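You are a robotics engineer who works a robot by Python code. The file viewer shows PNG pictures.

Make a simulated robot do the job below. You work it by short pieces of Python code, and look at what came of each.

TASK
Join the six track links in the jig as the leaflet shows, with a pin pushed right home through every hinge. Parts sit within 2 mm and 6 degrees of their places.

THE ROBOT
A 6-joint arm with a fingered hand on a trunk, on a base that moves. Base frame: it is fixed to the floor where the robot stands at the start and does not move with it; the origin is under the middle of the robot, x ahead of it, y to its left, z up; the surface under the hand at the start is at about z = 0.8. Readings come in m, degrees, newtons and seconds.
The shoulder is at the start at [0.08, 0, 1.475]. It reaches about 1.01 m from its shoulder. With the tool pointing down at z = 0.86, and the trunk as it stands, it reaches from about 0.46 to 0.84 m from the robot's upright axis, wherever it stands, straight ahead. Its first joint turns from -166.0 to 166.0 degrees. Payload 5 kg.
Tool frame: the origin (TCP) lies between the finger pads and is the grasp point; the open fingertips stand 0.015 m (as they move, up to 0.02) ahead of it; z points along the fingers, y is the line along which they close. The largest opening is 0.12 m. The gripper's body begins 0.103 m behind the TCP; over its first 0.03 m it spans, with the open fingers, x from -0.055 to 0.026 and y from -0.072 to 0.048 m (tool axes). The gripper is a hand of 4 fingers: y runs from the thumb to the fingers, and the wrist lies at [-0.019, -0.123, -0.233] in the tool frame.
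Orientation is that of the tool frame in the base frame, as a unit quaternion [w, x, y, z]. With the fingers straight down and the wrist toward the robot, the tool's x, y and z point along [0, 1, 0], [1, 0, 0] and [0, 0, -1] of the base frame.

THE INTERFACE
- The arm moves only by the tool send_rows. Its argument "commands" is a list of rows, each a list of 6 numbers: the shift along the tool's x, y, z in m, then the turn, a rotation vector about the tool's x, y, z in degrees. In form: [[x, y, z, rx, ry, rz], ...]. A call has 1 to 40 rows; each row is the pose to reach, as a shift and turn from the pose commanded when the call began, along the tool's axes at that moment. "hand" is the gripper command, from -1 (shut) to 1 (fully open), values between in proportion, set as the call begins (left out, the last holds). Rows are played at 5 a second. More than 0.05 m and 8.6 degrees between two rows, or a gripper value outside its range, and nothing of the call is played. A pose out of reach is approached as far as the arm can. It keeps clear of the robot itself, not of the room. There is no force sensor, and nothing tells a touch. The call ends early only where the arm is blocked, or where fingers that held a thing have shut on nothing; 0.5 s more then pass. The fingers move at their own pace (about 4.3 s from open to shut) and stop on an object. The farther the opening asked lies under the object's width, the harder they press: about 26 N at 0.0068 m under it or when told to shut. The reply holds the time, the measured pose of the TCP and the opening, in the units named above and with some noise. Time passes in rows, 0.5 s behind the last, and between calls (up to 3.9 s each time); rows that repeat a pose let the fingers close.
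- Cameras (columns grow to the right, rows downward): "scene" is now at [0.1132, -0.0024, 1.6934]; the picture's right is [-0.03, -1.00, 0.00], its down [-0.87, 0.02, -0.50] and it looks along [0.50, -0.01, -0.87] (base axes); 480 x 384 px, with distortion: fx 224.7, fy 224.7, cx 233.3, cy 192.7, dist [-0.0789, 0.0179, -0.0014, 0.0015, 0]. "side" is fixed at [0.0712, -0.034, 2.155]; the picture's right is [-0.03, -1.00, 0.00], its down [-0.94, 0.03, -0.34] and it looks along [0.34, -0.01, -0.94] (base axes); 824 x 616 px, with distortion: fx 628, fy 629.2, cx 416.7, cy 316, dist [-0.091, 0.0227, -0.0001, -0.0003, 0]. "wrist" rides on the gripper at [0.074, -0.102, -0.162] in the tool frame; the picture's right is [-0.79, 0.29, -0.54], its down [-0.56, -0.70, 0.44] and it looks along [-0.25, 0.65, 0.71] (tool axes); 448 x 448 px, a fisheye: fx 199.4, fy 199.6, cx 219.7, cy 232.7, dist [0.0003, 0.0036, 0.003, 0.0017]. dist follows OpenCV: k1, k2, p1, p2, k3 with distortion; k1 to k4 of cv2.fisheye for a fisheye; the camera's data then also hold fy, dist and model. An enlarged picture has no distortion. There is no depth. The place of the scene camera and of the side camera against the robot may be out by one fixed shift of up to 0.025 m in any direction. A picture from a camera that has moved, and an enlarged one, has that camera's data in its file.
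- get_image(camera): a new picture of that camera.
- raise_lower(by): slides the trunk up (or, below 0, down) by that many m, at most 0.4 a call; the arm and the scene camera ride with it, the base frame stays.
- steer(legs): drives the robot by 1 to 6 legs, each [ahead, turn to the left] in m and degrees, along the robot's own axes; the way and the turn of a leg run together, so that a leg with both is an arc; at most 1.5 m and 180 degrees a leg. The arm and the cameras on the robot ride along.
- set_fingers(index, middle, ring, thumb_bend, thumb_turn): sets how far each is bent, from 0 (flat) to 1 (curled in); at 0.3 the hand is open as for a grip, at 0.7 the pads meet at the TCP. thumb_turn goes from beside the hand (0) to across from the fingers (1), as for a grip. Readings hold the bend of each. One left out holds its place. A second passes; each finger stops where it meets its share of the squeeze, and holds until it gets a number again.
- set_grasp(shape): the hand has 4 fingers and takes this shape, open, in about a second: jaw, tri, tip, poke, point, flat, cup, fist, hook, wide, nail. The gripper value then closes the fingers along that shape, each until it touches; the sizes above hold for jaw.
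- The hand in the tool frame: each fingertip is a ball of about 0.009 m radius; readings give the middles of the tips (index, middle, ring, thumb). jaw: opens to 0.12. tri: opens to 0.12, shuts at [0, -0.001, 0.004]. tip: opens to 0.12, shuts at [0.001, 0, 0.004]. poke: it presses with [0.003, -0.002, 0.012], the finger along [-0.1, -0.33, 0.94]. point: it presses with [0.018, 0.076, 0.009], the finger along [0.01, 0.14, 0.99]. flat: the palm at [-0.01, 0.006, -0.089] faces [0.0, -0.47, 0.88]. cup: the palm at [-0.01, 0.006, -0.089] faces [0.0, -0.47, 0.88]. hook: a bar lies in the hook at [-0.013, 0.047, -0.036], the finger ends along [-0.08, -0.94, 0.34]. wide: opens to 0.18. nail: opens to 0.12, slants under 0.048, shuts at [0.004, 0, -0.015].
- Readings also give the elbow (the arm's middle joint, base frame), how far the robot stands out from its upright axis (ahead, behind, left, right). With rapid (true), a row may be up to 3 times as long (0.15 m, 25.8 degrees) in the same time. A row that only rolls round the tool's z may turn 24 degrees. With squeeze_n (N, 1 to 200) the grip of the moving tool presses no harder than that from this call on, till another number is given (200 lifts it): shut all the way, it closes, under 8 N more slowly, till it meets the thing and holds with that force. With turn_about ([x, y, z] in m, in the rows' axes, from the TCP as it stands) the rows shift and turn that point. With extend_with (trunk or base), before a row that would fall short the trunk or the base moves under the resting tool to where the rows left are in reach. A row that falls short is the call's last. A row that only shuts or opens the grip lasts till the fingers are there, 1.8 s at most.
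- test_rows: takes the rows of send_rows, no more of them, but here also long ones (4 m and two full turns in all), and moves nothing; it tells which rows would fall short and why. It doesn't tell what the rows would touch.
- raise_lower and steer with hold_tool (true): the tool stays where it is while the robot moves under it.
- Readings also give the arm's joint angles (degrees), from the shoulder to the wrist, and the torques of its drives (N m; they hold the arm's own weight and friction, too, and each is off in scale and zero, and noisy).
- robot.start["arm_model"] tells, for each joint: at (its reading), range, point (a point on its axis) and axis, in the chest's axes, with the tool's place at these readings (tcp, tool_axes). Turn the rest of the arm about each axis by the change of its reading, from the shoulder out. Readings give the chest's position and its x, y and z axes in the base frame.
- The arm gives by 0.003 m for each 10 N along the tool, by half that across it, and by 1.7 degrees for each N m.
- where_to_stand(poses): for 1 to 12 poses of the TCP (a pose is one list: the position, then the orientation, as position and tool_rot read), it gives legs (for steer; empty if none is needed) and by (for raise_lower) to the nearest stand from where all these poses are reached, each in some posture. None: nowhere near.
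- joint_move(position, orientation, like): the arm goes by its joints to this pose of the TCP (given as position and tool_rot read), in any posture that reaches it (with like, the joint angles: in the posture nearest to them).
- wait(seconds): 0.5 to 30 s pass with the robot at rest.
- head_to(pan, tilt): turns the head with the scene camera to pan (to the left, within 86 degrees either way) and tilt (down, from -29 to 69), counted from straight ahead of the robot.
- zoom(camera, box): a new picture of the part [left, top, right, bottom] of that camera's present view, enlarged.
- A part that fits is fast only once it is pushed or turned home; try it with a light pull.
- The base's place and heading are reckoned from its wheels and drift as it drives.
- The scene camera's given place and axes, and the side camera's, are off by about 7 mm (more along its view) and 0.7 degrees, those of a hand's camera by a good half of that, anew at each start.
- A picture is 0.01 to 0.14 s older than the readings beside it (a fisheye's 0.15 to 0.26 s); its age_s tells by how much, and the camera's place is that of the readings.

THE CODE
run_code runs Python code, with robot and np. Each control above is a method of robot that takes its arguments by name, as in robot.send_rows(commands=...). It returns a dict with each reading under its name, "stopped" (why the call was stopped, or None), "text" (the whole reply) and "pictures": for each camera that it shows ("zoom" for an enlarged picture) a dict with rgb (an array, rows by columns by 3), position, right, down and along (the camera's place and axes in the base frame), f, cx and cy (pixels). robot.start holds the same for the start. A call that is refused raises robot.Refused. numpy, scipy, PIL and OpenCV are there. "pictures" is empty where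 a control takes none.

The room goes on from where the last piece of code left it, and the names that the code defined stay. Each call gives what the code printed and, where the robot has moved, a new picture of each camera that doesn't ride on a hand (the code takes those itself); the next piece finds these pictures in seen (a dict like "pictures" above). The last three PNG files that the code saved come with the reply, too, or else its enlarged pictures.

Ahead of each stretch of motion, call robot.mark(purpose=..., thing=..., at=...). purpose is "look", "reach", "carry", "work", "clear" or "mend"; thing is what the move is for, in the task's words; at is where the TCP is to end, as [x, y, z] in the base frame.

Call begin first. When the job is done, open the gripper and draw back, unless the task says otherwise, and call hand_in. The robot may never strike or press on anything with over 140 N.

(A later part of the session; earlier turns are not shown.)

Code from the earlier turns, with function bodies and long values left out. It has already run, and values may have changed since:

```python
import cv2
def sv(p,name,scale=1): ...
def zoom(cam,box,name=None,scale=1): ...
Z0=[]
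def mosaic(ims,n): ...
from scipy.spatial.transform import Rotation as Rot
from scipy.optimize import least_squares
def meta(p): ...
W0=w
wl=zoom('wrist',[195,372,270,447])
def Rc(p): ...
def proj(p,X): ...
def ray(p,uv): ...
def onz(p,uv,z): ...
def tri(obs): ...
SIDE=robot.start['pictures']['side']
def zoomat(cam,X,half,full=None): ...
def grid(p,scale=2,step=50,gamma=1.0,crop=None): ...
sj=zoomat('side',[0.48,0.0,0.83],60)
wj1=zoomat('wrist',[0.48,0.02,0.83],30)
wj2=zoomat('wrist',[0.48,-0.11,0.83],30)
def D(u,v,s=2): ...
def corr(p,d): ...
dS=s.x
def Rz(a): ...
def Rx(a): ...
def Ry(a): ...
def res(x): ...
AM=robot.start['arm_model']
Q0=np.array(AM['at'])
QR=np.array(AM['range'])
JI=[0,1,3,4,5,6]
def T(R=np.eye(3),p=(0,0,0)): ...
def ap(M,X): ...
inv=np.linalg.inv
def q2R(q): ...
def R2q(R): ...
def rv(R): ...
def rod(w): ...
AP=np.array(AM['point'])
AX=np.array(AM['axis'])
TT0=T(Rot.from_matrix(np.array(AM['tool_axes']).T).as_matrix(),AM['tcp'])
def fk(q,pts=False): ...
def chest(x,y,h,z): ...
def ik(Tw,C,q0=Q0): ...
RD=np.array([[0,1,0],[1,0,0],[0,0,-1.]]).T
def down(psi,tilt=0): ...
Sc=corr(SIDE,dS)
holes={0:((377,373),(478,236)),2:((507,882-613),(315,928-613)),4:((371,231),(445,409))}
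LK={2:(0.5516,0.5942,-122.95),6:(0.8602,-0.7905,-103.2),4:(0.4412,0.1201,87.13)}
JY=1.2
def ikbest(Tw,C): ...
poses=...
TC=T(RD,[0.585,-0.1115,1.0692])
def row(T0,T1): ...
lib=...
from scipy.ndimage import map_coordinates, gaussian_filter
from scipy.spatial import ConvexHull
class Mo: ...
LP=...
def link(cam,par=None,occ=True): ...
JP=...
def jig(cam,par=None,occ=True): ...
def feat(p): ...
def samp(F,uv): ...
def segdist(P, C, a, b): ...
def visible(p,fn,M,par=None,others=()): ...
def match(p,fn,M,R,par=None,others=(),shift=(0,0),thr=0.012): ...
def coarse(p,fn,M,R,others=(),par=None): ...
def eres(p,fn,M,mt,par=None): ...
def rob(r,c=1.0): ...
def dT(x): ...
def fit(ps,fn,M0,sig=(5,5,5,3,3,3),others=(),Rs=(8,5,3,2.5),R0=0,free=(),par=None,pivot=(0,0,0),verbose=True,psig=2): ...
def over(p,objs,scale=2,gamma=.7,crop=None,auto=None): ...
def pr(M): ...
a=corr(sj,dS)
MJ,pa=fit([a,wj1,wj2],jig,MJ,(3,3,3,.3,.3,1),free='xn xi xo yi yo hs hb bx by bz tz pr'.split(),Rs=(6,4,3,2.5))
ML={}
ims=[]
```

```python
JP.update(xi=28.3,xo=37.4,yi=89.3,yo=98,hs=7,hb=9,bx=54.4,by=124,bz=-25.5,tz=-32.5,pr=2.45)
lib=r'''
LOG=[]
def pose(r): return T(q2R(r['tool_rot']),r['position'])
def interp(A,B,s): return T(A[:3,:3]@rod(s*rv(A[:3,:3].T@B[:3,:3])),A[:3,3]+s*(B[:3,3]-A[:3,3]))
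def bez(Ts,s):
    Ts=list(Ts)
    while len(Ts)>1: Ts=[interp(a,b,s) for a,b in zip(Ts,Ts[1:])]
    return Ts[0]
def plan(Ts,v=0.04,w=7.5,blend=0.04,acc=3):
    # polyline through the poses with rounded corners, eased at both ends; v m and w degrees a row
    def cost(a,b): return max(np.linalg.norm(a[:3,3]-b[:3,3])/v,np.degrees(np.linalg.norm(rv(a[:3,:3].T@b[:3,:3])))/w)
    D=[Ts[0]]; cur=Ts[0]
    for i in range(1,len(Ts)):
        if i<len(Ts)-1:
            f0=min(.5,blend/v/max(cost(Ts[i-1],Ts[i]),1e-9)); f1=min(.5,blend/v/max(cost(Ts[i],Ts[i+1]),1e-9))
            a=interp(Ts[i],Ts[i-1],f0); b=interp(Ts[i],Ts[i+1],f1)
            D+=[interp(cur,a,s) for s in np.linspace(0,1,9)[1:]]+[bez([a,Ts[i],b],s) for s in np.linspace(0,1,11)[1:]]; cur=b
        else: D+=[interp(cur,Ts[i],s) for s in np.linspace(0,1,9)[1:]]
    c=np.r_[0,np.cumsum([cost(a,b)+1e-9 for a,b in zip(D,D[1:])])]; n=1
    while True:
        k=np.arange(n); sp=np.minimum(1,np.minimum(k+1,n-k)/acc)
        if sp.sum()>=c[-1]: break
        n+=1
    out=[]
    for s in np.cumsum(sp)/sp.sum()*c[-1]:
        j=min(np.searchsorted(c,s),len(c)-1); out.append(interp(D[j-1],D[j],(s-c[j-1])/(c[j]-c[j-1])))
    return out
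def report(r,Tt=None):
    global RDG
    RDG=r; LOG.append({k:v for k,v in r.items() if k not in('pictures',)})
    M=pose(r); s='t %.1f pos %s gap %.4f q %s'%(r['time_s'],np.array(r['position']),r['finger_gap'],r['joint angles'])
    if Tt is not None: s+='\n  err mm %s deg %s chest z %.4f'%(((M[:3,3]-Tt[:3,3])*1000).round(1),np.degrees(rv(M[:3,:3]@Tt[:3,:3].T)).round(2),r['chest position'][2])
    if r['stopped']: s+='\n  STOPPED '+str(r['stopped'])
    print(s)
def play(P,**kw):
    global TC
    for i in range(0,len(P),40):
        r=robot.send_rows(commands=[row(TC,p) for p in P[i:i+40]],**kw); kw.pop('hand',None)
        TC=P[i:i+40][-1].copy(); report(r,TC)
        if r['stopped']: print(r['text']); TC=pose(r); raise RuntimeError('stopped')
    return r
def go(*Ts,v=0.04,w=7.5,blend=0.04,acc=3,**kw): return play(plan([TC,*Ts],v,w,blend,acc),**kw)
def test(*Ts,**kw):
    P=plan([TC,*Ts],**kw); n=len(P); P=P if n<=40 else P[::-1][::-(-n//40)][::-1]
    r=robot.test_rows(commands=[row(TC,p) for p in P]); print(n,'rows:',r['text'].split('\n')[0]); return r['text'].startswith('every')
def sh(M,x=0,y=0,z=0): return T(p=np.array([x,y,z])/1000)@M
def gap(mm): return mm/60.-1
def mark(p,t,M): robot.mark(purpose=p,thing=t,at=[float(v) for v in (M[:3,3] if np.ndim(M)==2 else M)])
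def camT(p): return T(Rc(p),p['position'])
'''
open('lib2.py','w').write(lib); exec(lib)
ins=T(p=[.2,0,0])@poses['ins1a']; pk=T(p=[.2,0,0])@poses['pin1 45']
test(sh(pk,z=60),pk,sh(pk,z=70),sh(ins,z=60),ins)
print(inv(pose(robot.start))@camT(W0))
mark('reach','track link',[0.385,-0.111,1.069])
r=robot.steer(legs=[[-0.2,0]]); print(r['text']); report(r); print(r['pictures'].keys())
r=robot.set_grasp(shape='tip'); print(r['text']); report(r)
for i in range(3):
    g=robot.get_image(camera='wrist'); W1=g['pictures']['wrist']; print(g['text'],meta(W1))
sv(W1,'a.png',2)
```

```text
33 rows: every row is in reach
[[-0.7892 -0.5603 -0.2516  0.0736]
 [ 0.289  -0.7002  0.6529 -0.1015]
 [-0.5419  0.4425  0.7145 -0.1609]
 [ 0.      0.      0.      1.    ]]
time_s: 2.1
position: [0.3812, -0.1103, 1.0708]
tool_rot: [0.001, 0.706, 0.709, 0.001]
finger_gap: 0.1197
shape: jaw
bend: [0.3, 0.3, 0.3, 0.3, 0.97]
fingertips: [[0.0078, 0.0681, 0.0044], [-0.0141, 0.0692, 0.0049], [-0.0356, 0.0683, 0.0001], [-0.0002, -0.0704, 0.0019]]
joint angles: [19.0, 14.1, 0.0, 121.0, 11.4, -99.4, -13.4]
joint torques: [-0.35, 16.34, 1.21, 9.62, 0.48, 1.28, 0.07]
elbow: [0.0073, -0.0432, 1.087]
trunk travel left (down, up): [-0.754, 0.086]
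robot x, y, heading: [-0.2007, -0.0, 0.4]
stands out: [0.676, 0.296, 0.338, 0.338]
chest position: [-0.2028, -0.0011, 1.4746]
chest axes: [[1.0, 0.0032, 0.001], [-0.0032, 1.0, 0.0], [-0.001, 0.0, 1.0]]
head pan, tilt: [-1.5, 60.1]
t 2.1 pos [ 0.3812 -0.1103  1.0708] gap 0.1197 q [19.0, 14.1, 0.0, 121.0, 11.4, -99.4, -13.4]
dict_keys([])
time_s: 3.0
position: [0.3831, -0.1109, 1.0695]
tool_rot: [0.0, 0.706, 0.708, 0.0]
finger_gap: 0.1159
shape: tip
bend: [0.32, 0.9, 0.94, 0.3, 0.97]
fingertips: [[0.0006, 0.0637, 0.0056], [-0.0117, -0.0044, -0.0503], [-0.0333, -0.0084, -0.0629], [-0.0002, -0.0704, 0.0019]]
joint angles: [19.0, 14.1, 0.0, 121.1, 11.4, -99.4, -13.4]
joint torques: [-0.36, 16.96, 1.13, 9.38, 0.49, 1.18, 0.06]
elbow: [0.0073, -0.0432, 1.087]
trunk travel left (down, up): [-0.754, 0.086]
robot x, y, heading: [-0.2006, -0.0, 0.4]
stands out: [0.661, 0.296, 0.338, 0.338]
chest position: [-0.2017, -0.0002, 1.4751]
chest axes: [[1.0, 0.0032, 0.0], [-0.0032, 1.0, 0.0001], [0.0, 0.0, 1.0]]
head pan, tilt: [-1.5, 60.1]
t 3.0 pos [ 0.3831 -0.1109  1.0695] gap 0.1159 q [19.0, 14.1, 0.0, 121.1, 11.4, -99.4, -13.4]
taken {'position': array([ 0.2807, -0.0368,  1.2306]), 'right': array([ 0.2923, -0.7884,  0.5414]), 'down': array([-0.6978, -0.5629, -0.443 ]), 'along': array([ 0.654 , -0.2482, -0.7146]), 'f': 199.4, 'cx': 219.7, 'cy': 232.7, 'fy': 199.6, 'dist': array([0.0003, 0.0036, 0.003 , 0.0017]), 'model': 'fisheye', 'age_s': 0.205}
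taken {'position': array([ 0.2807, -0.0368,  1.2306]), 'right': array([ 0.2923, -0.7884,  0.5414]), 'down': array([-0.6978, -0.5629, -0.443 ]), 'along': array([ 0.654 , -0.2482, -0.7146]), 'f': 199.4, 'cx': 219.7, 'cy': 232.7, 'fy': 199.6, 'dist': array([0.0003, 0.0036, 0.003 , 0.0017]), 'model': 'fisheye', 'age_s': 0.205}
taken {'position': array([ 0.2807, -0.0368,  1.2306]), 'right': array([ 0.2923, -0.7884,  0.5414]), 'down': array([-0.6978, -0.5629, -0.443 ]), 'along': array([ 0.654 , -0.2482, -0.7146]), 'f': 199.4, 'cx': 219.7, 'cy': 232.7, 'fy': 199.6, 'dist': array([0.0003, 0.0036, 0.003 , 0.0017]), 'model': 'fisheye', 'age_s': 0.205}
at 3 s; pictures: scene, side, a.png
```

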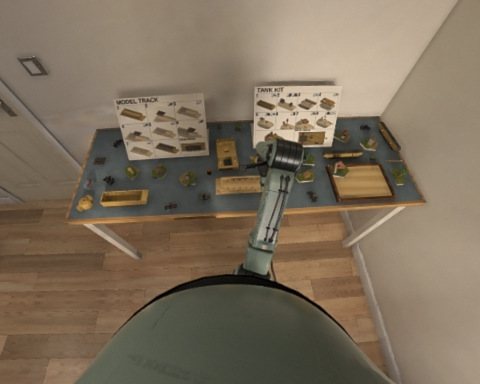

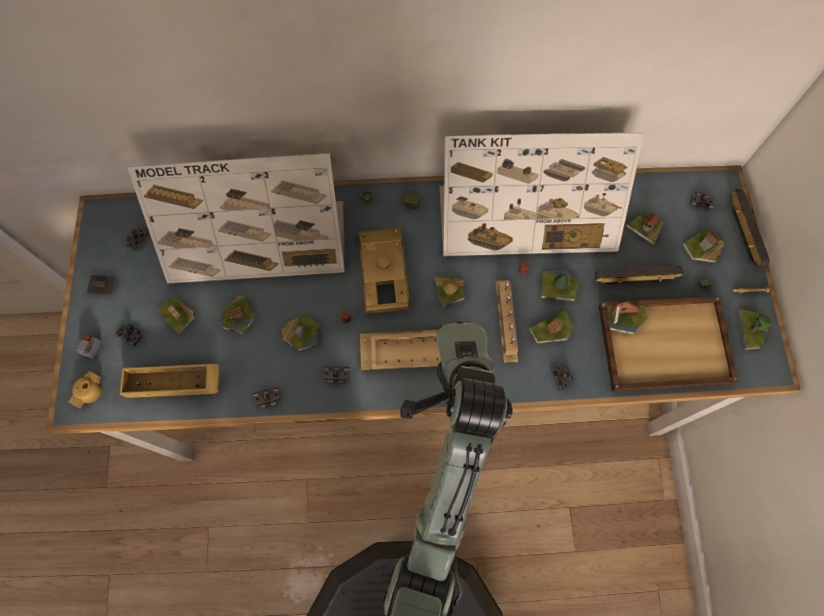

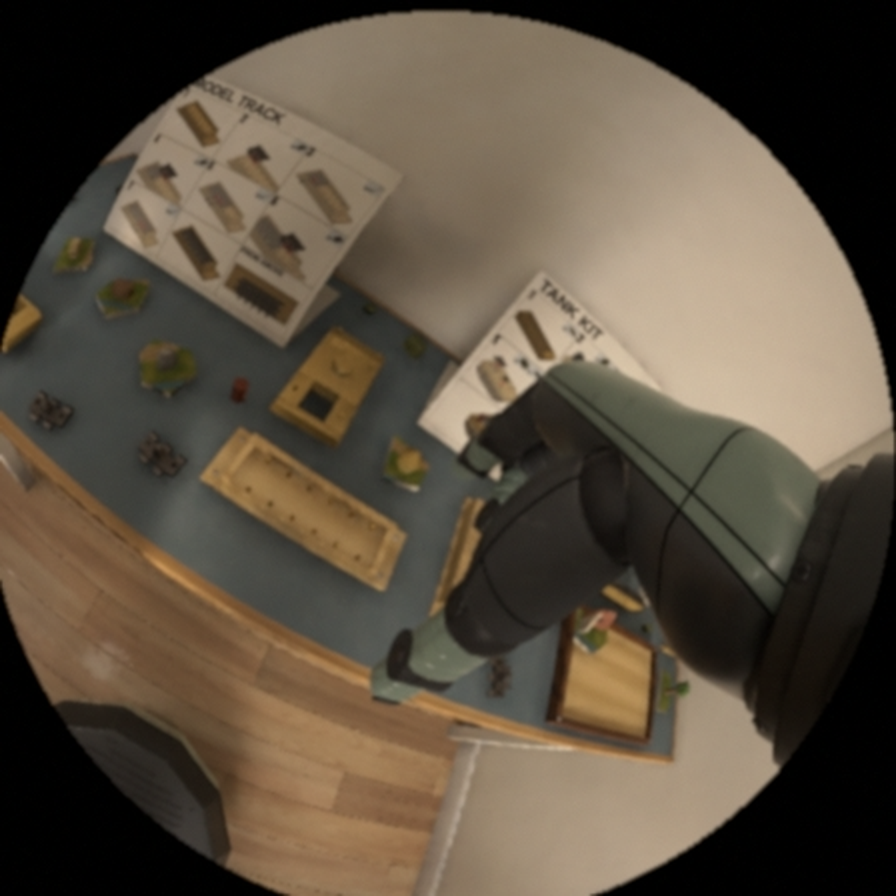

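```python
CT=inv(T(RD,[0,0,0]))@T(Rc(W0)); CT[:3,3]=[0.074,-0.102,-0.162]
def tool(p): return camT(p)@inv(CT)
def wshots(pts,half=36):
    full=robot.get_image(camera='wrist')['pictures']['wrist']
    hs=half if isinstance(half,(list,tuple)) else [half]*len(pts)
    out=[zoomat('wrist',X,h,full) for X,h in zip(pts,hs)]
    for p in out+[full]: p['tips']=np.array(RDG['fingertips'])
    return out,full
V1,_=wshots([ap(MJ,[0,.06,0]),ap(MJ,[0,-.06,0]),ML[4][:3,3],ML[3][:3,3],ML[5][:3,3]],[36,36,25,25,25])
TC=tool(V1[0]); print(pr(TC))
G4=T(down(87.0),[0.441,0.1201,0.885])
if test(G4):
    mark('reach','track link',G4)
    r=go(G4,hand=gap(28)); print(r['text']); print(r['pictures'].keys())
    for i in range(3):
        W1=robot.get_image(camera='wrist')['pictures']['wrist']; print(pr(tool(W1)),W1['age_s'])
    sv(W1,'a.png',2)
```

```text
p [ 383.03 -110.24 1068.55] rpy [179.99  -0.05  90.24]
14 rows: every row is in reach
t 6.3 pos [0.4398 0.12   0.8859] gap 0.0282 q [0.5, 29.7, 0.0, 63.2, 36.9, -91.0, -86.1]
  err mm [-1.2 -0.1  0.9] deg [-0.11  0.23  0.14] chest z 1.4751
time_s: 6.3
position: [0.4398, 0.12, 0.8859]
tool_rot: [-0.002, 0.025, 1.0, -0.001]
finger_gap: 0.0282
shape: tip
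bend: [0.6, 0.93, 0.95, 0.6, 1.0]
fingertips: [[0.001, 0.0228, 0.005], [-0.0112, -0.0033, -0.0562], [-0.0332, -0.0086, -0.0663], [0.0001, -0.0229, 0.0028]]
joint angles: [0.5, 29.7, 0.0, 63.2, 36.9, -91.0, -86.1]
joint torques: [0.09, 22.77, 0.97, 9.63, 1.58, -0.15, 0.1]
elbow: [0.1144, -0.0038, 1.1385]
joints allow a turn about the tool's z of: [210.0, -40.0]
trunk travel left (down, up): [-0.754, 0.086]
robot x, y, heading: [-0.2006, -0.0, 0.4]
stands out: [0.702, 0.296, 0.338, 0.338]
chest position: [-0.2017, 0.0, 1.4751]
chest axes: [[1.0, 0.0032, -0.0001], [-0.0032, 1.0, -0.0001], [0.0001, 0.0001, 1.0]]
head pan, tilt: [-1.5, 60.1]
dict_keys([])
p [441.49 120.12 884.97] rpy [-179.97   -0.14  177.15] 0.201
p [441.49 120.12 884.97] rpy [-179.97   -0.14  177.15] 0.201
p [441.49 120.12 884.97] rpy [-179.97   -0.14  177.15] 0.201
at 6 s; pictures: scene, side, a.png
```

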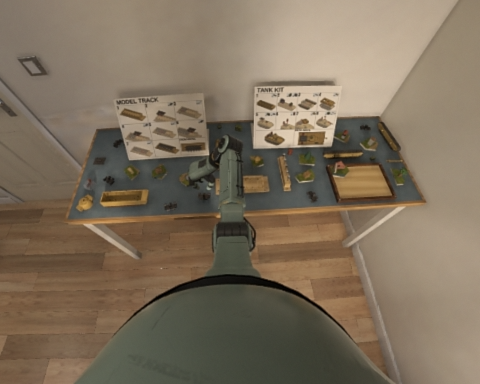

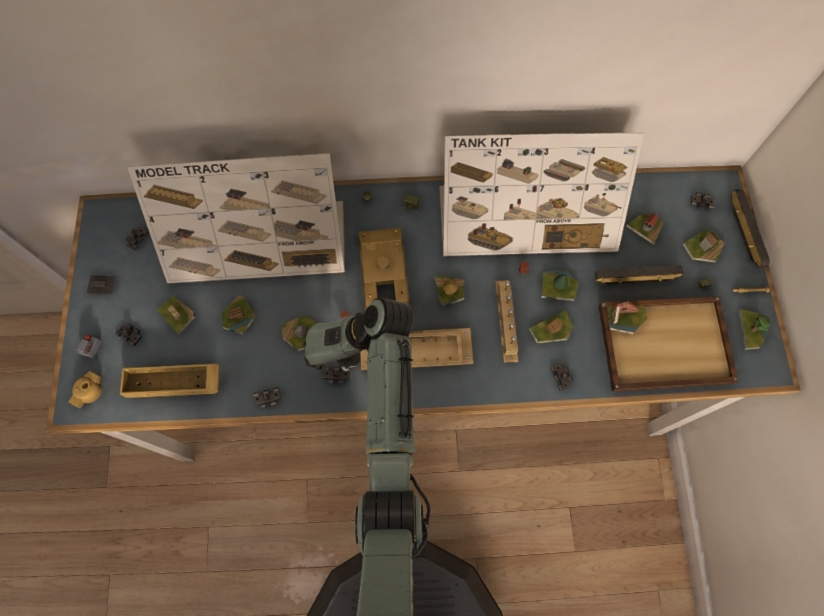

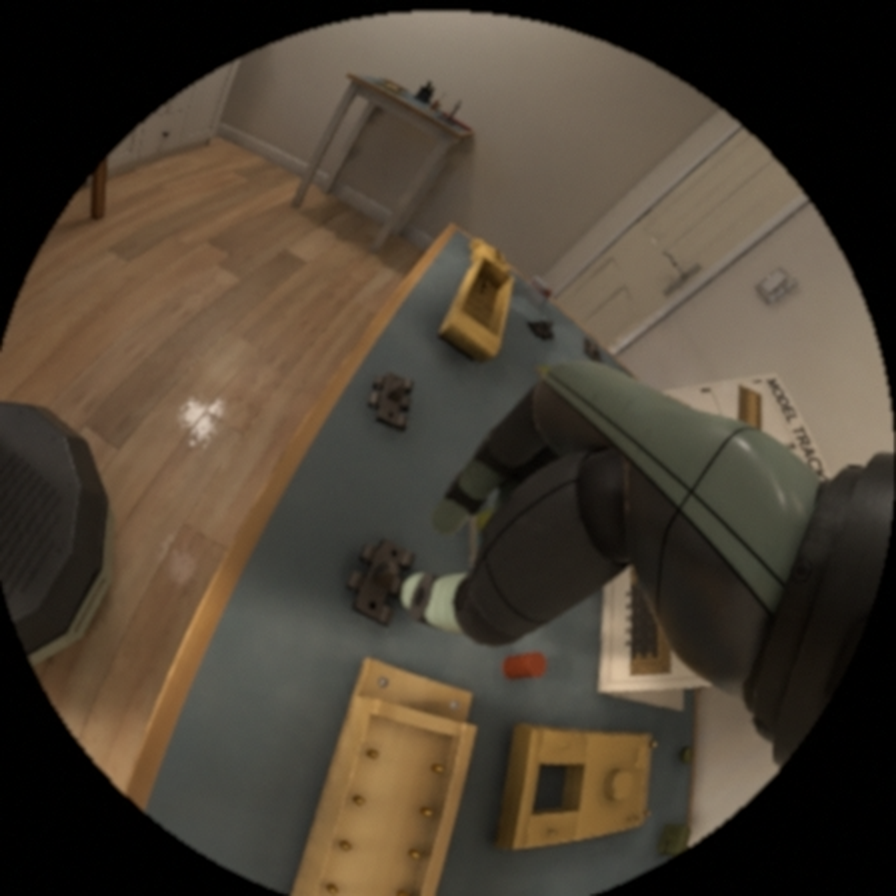

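```python
V2,F2=wshots([ap(MJ,[0,.085,0]),ap(MJ,[0,.03,0]),ML[4][:3,3]+[0,0,.008],ML[3][:3,3],ap(TC,[0,-.003,0])],[36,30,30,25,36])
print(pr(tool(V2[0])))
def balls(tips):
    def fn(cam,par=None,occ=True):
        m=Mo(cam,occ)
        for i in (0,3): m.ball(np.array(tips[i])*1000,9,40)
        return m.done()
    return fn
Tl=tool(V2[0])
sv(mosaic([over(V1[0],[(jig,MJ)],1.3),over(V1[1],[(jig,MJ)],1.3),over(V1[2],[(link,ML[4])],1.3),over(V2[0],[(jig,MJ)],1.3),over(V2[2],[(link,ML[4])],1.3),over(V2[3],[(link,ML[3])],1.3)],3),'a.png')
sv(over(V2[4],[(balls(RDG['fingertips']),Tl)],2.5),'b.png')
s2=corr(zoomat('side',[.425,.135,.86],50),dS); c2=zoomat('scene',[.44,.12,.86],28)
sv(mosaic([over(s2,[(link,ML[4]),(balls(RDG['fingertips']),Tl)],1.2),over(c2,[(link,ML[4]),(balls(RDG['fingertips']),Tl)],1.9)],2),'c.png')
```

```text
p [441.49 120.12 884.97] rpy [-179.97   -0.14  177.15]
at 6 s; pictures: a.png, b.png, c.png
```

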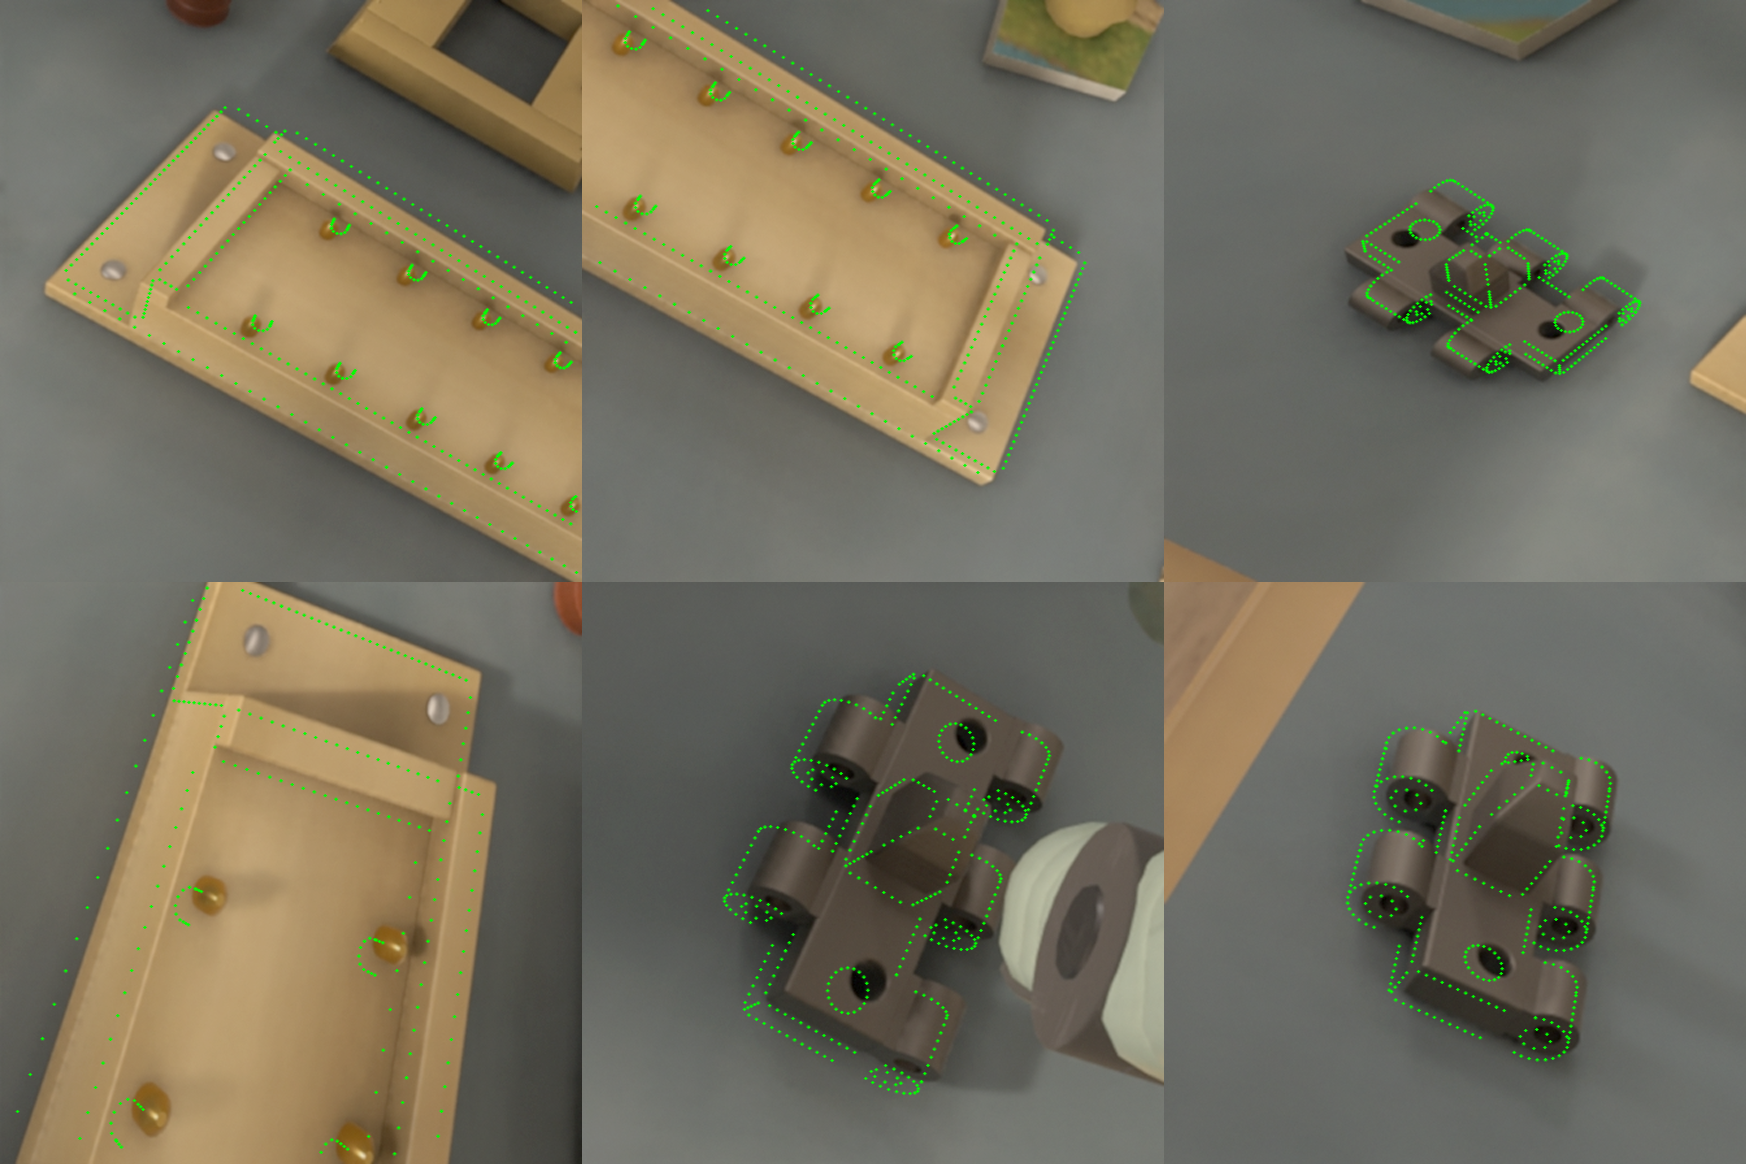

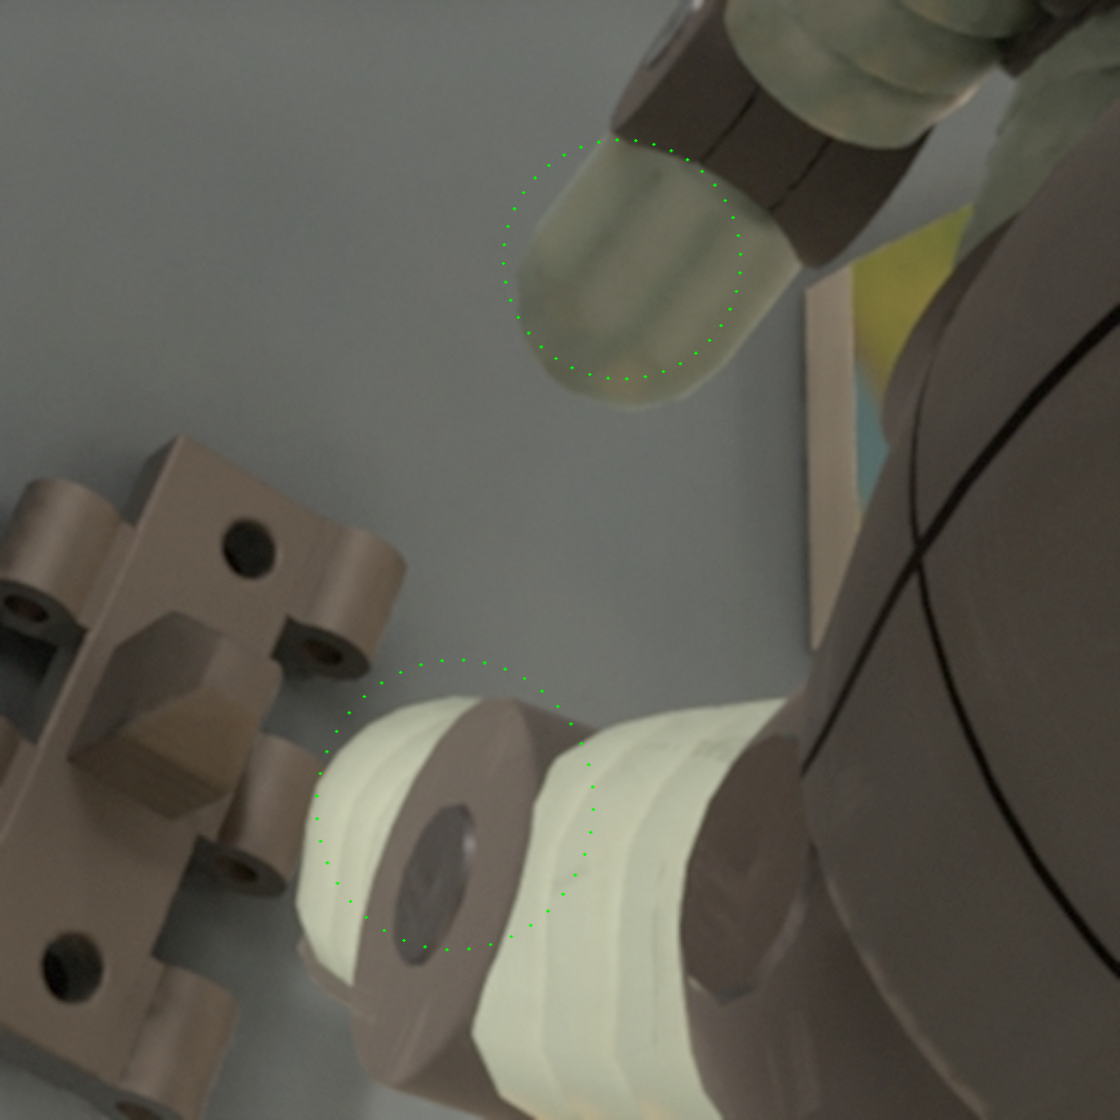

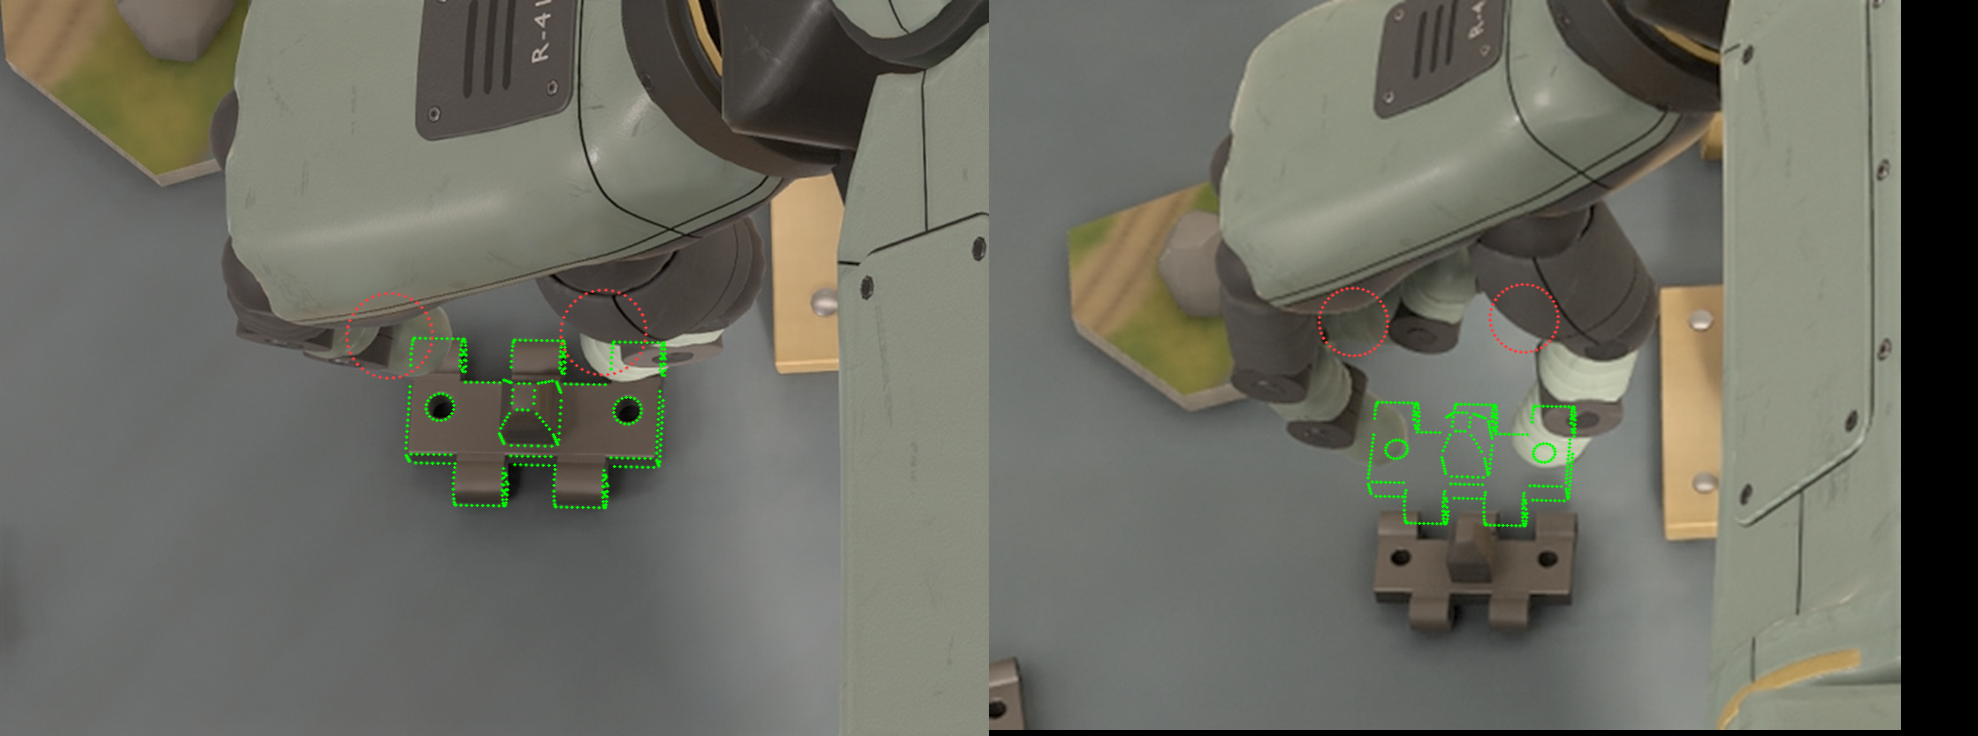

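```python
lib=r'''
def setcam(p,M):
    feat(p); q=dict(p); q['position']=M[:3,3].copy(); q['right'],q['down'],q['along']=M[:3,:3].T.copy(); return q
DW=np.zeros(6)
def caps(Tl,tips):
    i=tips[0]; t=tips[3]; a=np.array
    c=[(i,i+a([0.002,.022,-.02]),.0115),(i+a([0.002,.022,-.02]),a([.012,.045,-.07]),.016),(t,t+a([0,-.008,-.01]),.0108),(t+a([0,-.008,-.012]),a([0,-.047,-.04]),.0135),(a([0,-.045,-.045]),a([0,-.035,-.1]),.021)]
    return [(ap(Tl,x),ap(Tl,y),r) for x,y,r in c]
def cw(p,Tl=None):
    Tl=tool(p) if Tl is None else Tl; q=setcam(p,Tl@CT@dT(DW)); q['Tl']=Tl
    if 'tips' in p: q['caps']=caps(Tl,p['tips'])
    return q
'''
open('lib3.py','w').write(lib); exec(lib)
sj2=zoomat('side',ap(MJ,[0,-.07,0]),50); cj2=zoomat('scene',ap(MJ,[-.03,-.07,0]),28); c3=zoomat('scene',ML[3][:3,3]+[-.03,0,0],25); c5=zoomat('scene',ML[5][:3,3]+[-.03,0,0],25)
sj['masks']=[[(715,0),(824,0),(824,613),(510,613),(575,520)]]
OB=[('w0',wj1,'J'),('w0',wj2,'J'),('w0',wl,5),('w1',V1[0],'J'),('w1',V1[1],'J'),('w1',V1[2],4),('w1',V1[3],3),('w1',V1[4],5),('w2',V2[0],'J'),('w2',V2[1],'J'),('w2',V2[2],4),('w2',V2[3],3),
('s',sj,'J'),('s',sj2,'J'),('s',Z0[3],4),('s',Z0[2],3),('s',Z0[4],5),('c',cj2,'J'),('c',c2,4),('c',c3,3),('c',c5,5)]
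MT=[]; ims=[]
for v,p,o in OB:
    q=cw(p) if v[0]=='w' else corr(p,dS) if v=='s' else corr(p,np.array([.034,0,0,0,0,0]))
    fn=jig if o=='J' else link; M=fit(q,fn,MJ if o=='J' else ML[o],(5,5,5,.7,.7,1),R0=30,Rs=(8,6,4,2.5))
    MT.append(match(q,fn,M,2.5)); ims.append(cv2.resize(over(q,[(fn,M)],1.2),(400,400),interpolation=cv2.INTER_AREA))
sv(mosaic(ims[:12],4),'a.png'); sv(mosaic(ims[12:],5),'b.png')
```

```text
jig n [280] med [0.15] d [-0.    0.06 -0.22  0.06 -0.03 -0.  ] sd [0.11 0.13 0.81 0.25 0.28 0.1 ]
jig n [362] med [0.26] d [ 0.01  0.06 -0.45 -0.26 -0.17  0.  ] sd [0.07 0.11 0.63 0.25 0.25 0.07]
link n [397] med [0.6] d [ 0.35  0.67 -0.33  0.11 -0.04  0.06] sd [0.76 1.45 1.97 0.61 0.52 0.45]
jig n [398] med [0.38] d [-2.81  1.97 -1.39  0.19  0.74  0.4 ] sd [0.32 0.09 0.63 0.19 0.33 0.12]
jig n [399] med [0.34] d [-2.52  1.88 -1.9  -0.42  0.72  0.24] sd [0.32 0.11 0.6  0.18 0.32 0.12]
link n [404] med [0.55] d [ 2.86  3.   -4.63  0.17 -0.1   0.36] sd [0.52 0.46 1.28 0.44 0.41 0.22]
link n [377] med [0.5] d [ 4.79  3.31 -4.28  0.29 -0.17  0.45] sd [1.19 0.73 1.75 0.49 0.41 0.29]
link n [360] med [0.6] d [ 0.74 -0.52 -1.32  0.17 -0.02  0.62] sd [0.15 1.49 1.69 0.51 0.44 0.33]
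jig n [232] med [0.46] d [2.87 2.43 0.36 0.44 0.56 0.31] sd [0.28 0.06 0.52 0.19 0.26 0.13]
jig n [175] med [0.41] d [ 3.06  2.39 -0.02  0.05 -0.4   0.26] sd [0.29 0.15 0.49 0.32 0.35 0.16]
link n [387] med [0.58] d [ 3.36 -2.77 -1.78 -0.17 -0.08  0.35] sd [0.24 0.17 0.52 0.36 0.31 0.16]
link n [381] med [0.45] d [ 4.3  -2.73 -3.12 -0.09 -0.03  0.49] sd [0.58 0.22 0.57 0.24 0.22 0.15]
jig n [413] med [0.26] d [ 0.25 -0.06 -0.87  0.18 -0.01  0.04] sd [0.46 0.07 1.49 0.21 0.16 0.08]
jig n [390] med [0.34] d [-0.02  0.09  0.01 -0.85 -0.02 -0.28] sd [0.46 0.13 1.49 0.19 0.14 0.08]
link n [421] med [0.55] d [ 0.92 -2.02 -7.5  -0.25 -0.04  0.01] sd [0.32 0.68 2.55 0.39 0.38 0.14]
link n [409] med [0.51] d [ 1.19 -2.02 -7.35  0.04  0.28 -0.05] sd [0.43 0.68 2.44 0.39 0.34 0.13]
link n [400] med [0.69] d [-0.59  1.15 -3.42  0.22  0.15 -0.01] sd [0.43 0.83 2.54 0.4  0.39 0.18]
jig n [337] med [0.29] d [  7.2    0.73 -10.61  -0.35   0.97   0.57] sd [1.42 0.36 2.24 0.27 0.4  0.2 ]
link n [407] med [0.69] d [-1.46 -2.97 -7.24  0.14  0.1   0.6 ] sd [0.57 1.88 3.39 0.6  0.53 0.35]
link n [405] med [0.45] d [-3.33 -1.54 -9.26  0.05  0.14  0.71] sd [0.58 1.72 3.04 0.54 0.46 0.28]
link n [381] med [0.7] d [-10.64   0.76  -6.57  -0.17  -0.48   0.67] sd [1.31 1.78 3.17 0.55 0.52 0.39]
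at 6 s; pictures: a.png, b.png
```

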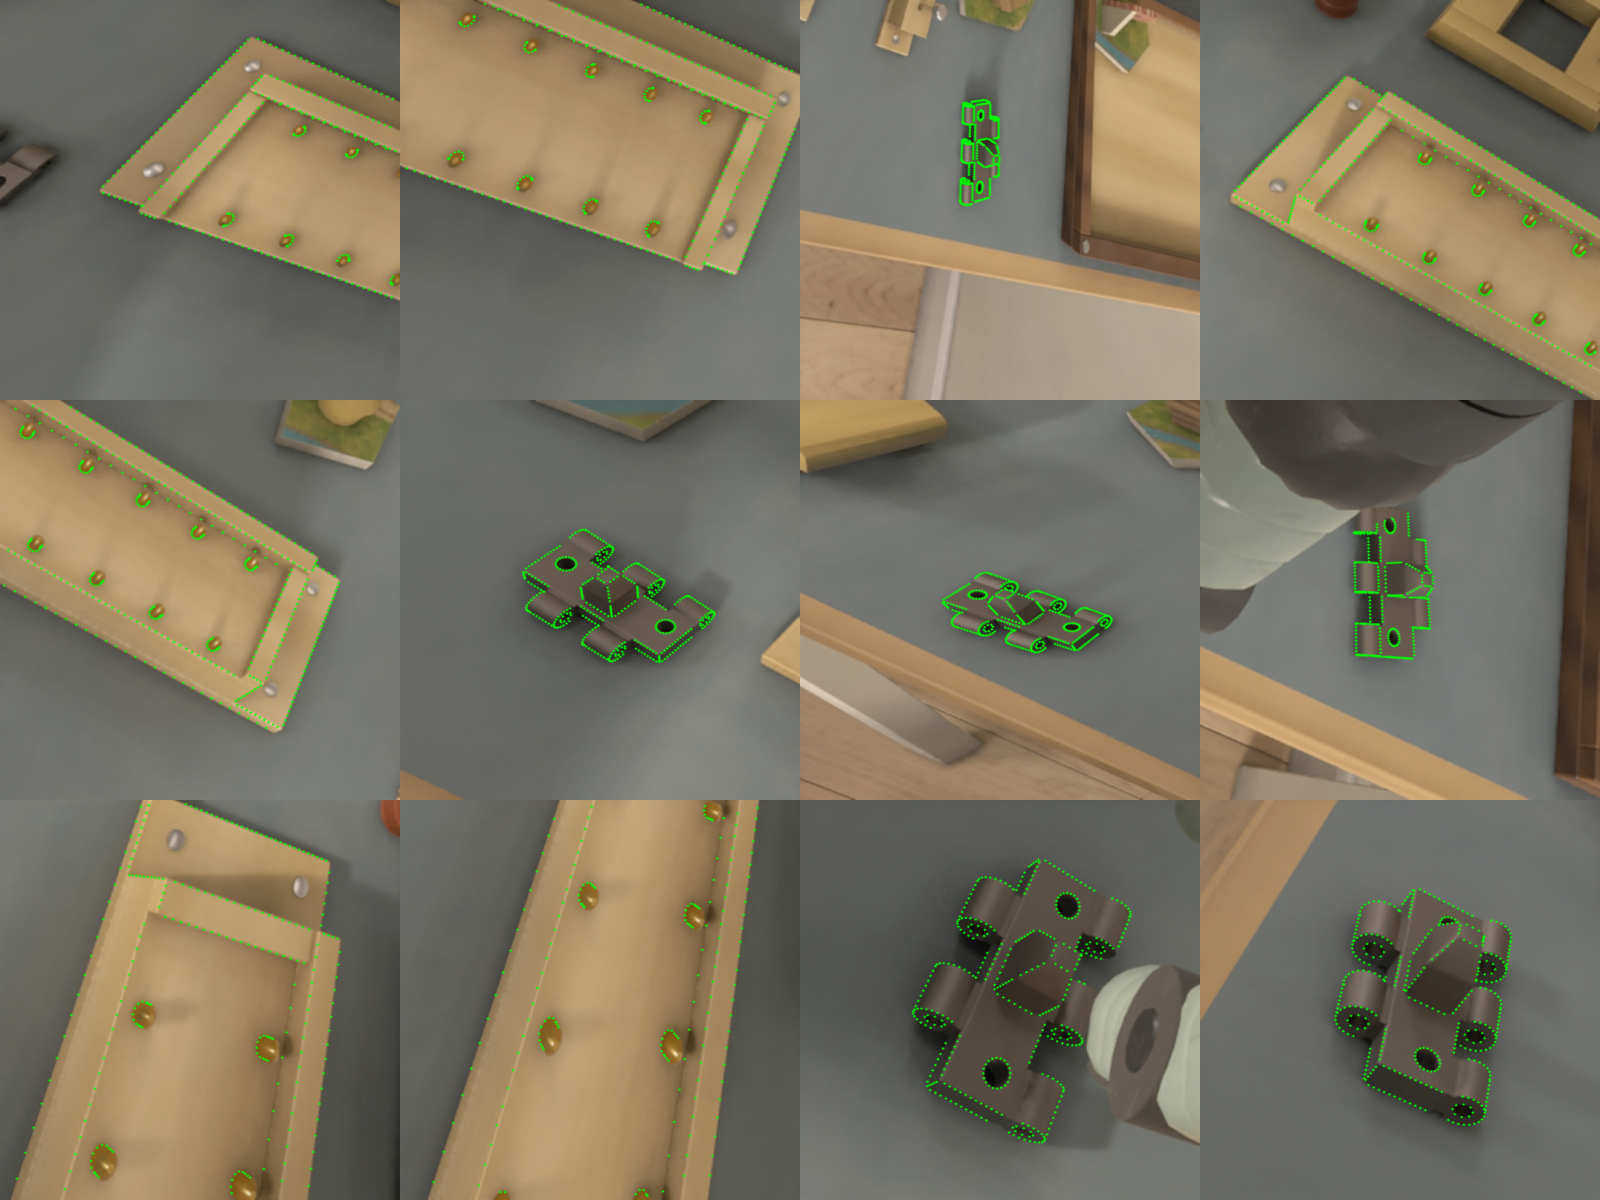

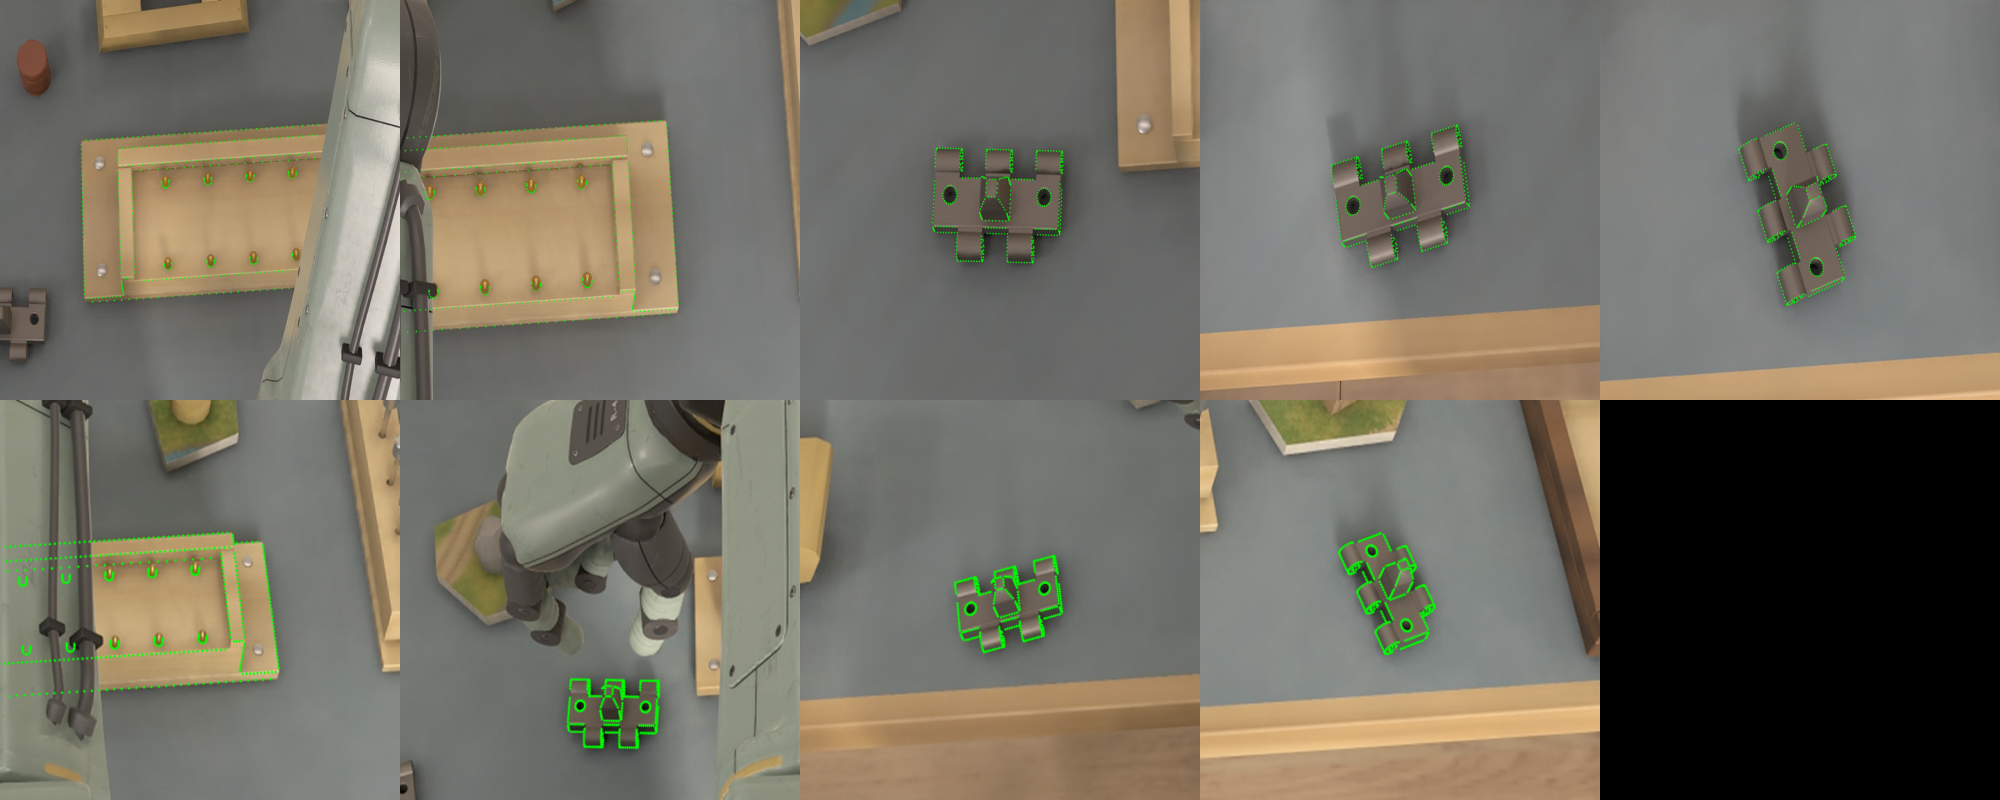

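```python
src=open('lib1.py').read().replace("g=np.linalg.norm(pr[:,2:]-pr[:,:-2],axis=2)/1.73","pr=np.exp(pr); pr/=pr.mean(1,keepdims=True); g=np.linalg.norm(pr[:,2:]-pr[:,:-2],axis=2)/1.73")
jp=dict(JP); open('lib1.py','w').write(src); exec(src); JP.update(jp)
tips2=np.array(RDG['fingertips']); s2raw=dict(s2,position=SIDE['position'],right=SIDE['right'],down=SIDE['down'],along=SIDE['along'])
cj2['masks']=[[(0,0),(120,0),(120,384),(0,384)]]; sj2['masks']=[[(0,0),(80,0),(80,613),(0,613)]]
PO=[('w2',V2[4],0,D(634,290,2.5),2),('w2',V2[4],3,D(445,841,2.5),5),('c',c2,0,D(1374-989,431,1.9),1.5),('c',c2,3,D(1546-989,432,1.9),1.5),('s',s2raw,3,D(624,337,1.2),4)]
lk='zt L w zk rk k1 k2 k3 k4 hx hy zs tx ty zh rh rb hb ha k'.split(); jk='xn xi xo yi yo hs hb bx by bz tz pr pb'.split()
spec=dict(DW=[3,3,3,.4,.4,.4],B=[4,4,.5],w0=[.4]*3+[.08]*3,w1=[.4]*3+[.08]*3,w2=[.4]*3+[.08]*3,s=[.015]*3+[.012]*3,c=[.015]*3+[.012]*3,J=[20,20,20,3],zt=[20],L3=[20,20,3],L4=[20,20,3],L5=[20,20,3],lk=[.4]*len(lk),jk=[1]*len(jk))
def unpack(x,spec):
    o={}; i=0
    for k,s in spec.items(): o[k]=x[i:i+len(s)]*s; i+=len(s)
    return o
def mv(M,x,y,z,a): return T(Rz(a)@M[:3,:3],M[:3,3]+np.array([x,y,z])/1000)
def flat(M,z=None): return T(Rz(np.degrees(np.arctan2(M[1,0],M[0,0]))),[M[0,3],M[1,3],M[2,3] if z is None else z])
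def state(x):
    o=unpack(x,spec); Ms={'J':mv(flat(MJ),*o['J'])}
    for i in (3,4,5): a=o['L%d'%i]; Ms[i]=mv(flat(ML[i],.801),a[0],a[1],o['zt'][0],a[2])
    def cam(v,p):
        if v[0]=='w':
            M=tool(p)@dT(o[v])@CT@dT(o['DW'])
            if v=='w0': M=T(Rz(o['B'][2]),[o['B'][0]/1000,o['B'][1]/1000,0])@M
            q=setcam(p,M)
            if 'tips' in p: q['caps']=caps(tool(p)@dT(o[v]),p['tips'])
            return q
        feat(p); return corr(p,o[v])
    return o,Ms,cam,{k:LP[k]+d for k,d in zip(lk,o['lk'])},{k:JP[k]+d for k,d in zip(jk,o['jk'])}
def f(x,c):
    o,Ms,cam,lp,jp=state(x); r=[x]
    for (v,p,ob),mt in zip(OB,MT): r.append(.5*rob(eres(cam(v,p),jig if ob=='J' else link,Ms[ob],mt,jp if ob=='J' else lp),c))
    for v,p,i,uv,sd in PO: r.append((proj(cam(v,p),ap(tool(V2[0])@dT(o['w2']),tips2[i]))-uv)/sd)
    return np.concatenate(r)
import time; t0=time.time()
x=np.zeros(sum(len(s) for s in spec.values()))
s=least_squares(f,x,args=(100,),max_nfev=8)
o,Ms,cam,lp,jp=state(s.x); MT=[match(cam(v,p),jig if ob=='J' else link,Ms[ob],2.5,jp if ob=='J' else lp) for v,p,ob in OB]
s=least_squares(f,s.x,args=(.8,),max_nfev=8); print(time.time()-t0)
o,Ms,cam,lp,jp=state(s.x); sd=unpack(np.sqrt(np.diag(inv(s.jac.T@s.jac))),spec)
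for k in o: print(k,o[k].round(3),'sd',sd[k].round(3))
print({k:round(float(v),2) for k,v in lp.items()}); print({k:round(float(v),2) for k,v in jp.items()}); print(s.fun[-10:])
for k in Ms: print(k,pr(Ms[k]))
print([round(float(np.median(abs(eres(cam(v,p),jig if ob=='J' else link,Ms[ob],mt,jp if ob=='J' else lp)/mt[3]))),2) for (v,p,ob),mt in zip(OB,MT)])
```

```text
40.04431414604187
DW [-0.445 -1.364  0.778  0.263 -0.033  0.272] sd [0.386 0.495 0.665 0.11  0.088 0.117]
B [-1.646 -0.027  0.217] sd [0.701 1.224 0.097]
w0 [-0.    -0.016 -0.28   0.059 -0.023 -0.007] sd [0.398 0.398 0.296 0.072 0.062 0.078]
w1 [ 0.044  0.149 -0.025 -0.089 -0.005  0.014] sd [0.374 0.38  0.266 0.07  0.058 0.057]
w2 [ 0.154 -0.058  0.311  0.012  0.037  0.011] sd [0.382 0.375 0.266 0.068 0.07  0.057]
s [ 0.018 -0.003 -0.002 -0.004  0.002  0.   ] sd [0.003 0.002 0.001 0.001 0.002 0.003]
c [ 0.014  0.     0.012  0.009 -0.01  -0.006] sd [0.003 0.002 0.002 0.001 0.003 0.003]
J [ 1.374  4.539 -1.804  0.222] sd [0.52  0.438 0.745 0.154]
zt [-1.799] sd [0.777]
L3 [-0.314  6.268  0.269] sd [0.737 0.437 0.171]
L4 [0.595 5.355 0.259] sd [0.483 0.394 0.169]
L5 [2.332 3.731 0.273] sd [1.226 0.492 0.187]
lk [-0.194 -0.06   0.04   0.041 -0.027  0.016  0.185 -0.004  0.192 -0.2   -0.174  0.064 -0.013  0.079 -0.129 -0.147 -0.075  0.026  0.004 -0.044] sd [0.171 0.04  0.033 0.171 0.054 0.045 0.044 0.045 0.047 0.066 0.07  0.308 0.101 0.104 0.238 0.033 0.101 0.05  0.05  0.059]
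jk [ 0.036  0.139  0.254  0.416  0.396  0.143 -0.437  0.38   0.835 -1.045 -0.773  0.112  0.01 ] sd [0.067 0.095 0.101 0.105 0.088 0.362 0.188 0.135 0.109 0.303 0.346 0.027 0.05 ]
{'zt': 7.81, 'L': 27.94, 'w': 8.44, 'zk': 5.04, 'rk': 4.97, 'k1': 5.47, 'k2': 5.94, 'k3': 16.65, 'k4': 17.14, 'hx': 5.8, 'hy': 5.83, 'zs': 20.06, 'tx': 2.39, 'ty': 3.08, 'zh': 27.87, 'rh': 2.95, 'rb': 2.23, 'hb': -2.47, 'ha': 21.0, 'k': 13.96}
{'xn': -27.96, 'xi': 28.44, 'xo': 37.65, 'yi': 89.72, 'yo': 98.4, 'hs': 7.14, 'hb': 8.56, 'bx': 54.78, 'by': 124.83, 'bz': -26.54, 'tz': -33.27, 'pr': 2.56, 'pb': -2.49}
[-0.583   0.1759  1.7727  0.1012  0.4158  1.2283 -0.4019 -0.9663  0.0912 -0.5886]
J p [483.73 -52.91 833.22] rpy [0.   0.   1.44]
3 p [393.18 277.03 799.2 ] rpy [  0.     0.   102.32]
4 p [441.64 125.49 799.2 ] rpy [ 0.    0.   87.27]
5 p [ 423.06 -376.02  799.2 ] rpy [   0.      0.   -163.57]
[0.14, 0.18, 0.4, 0.21, 0.18, 0.31, 0.34, 0.45, 0.43, 0.38, 0.26, 0.25, 0.3, 0.39, 0.33, 0.31, 0.34, 0.16, 0.33, 0.31, 0.28]
at 6 s; pictures: none, as the robot has not moved
```

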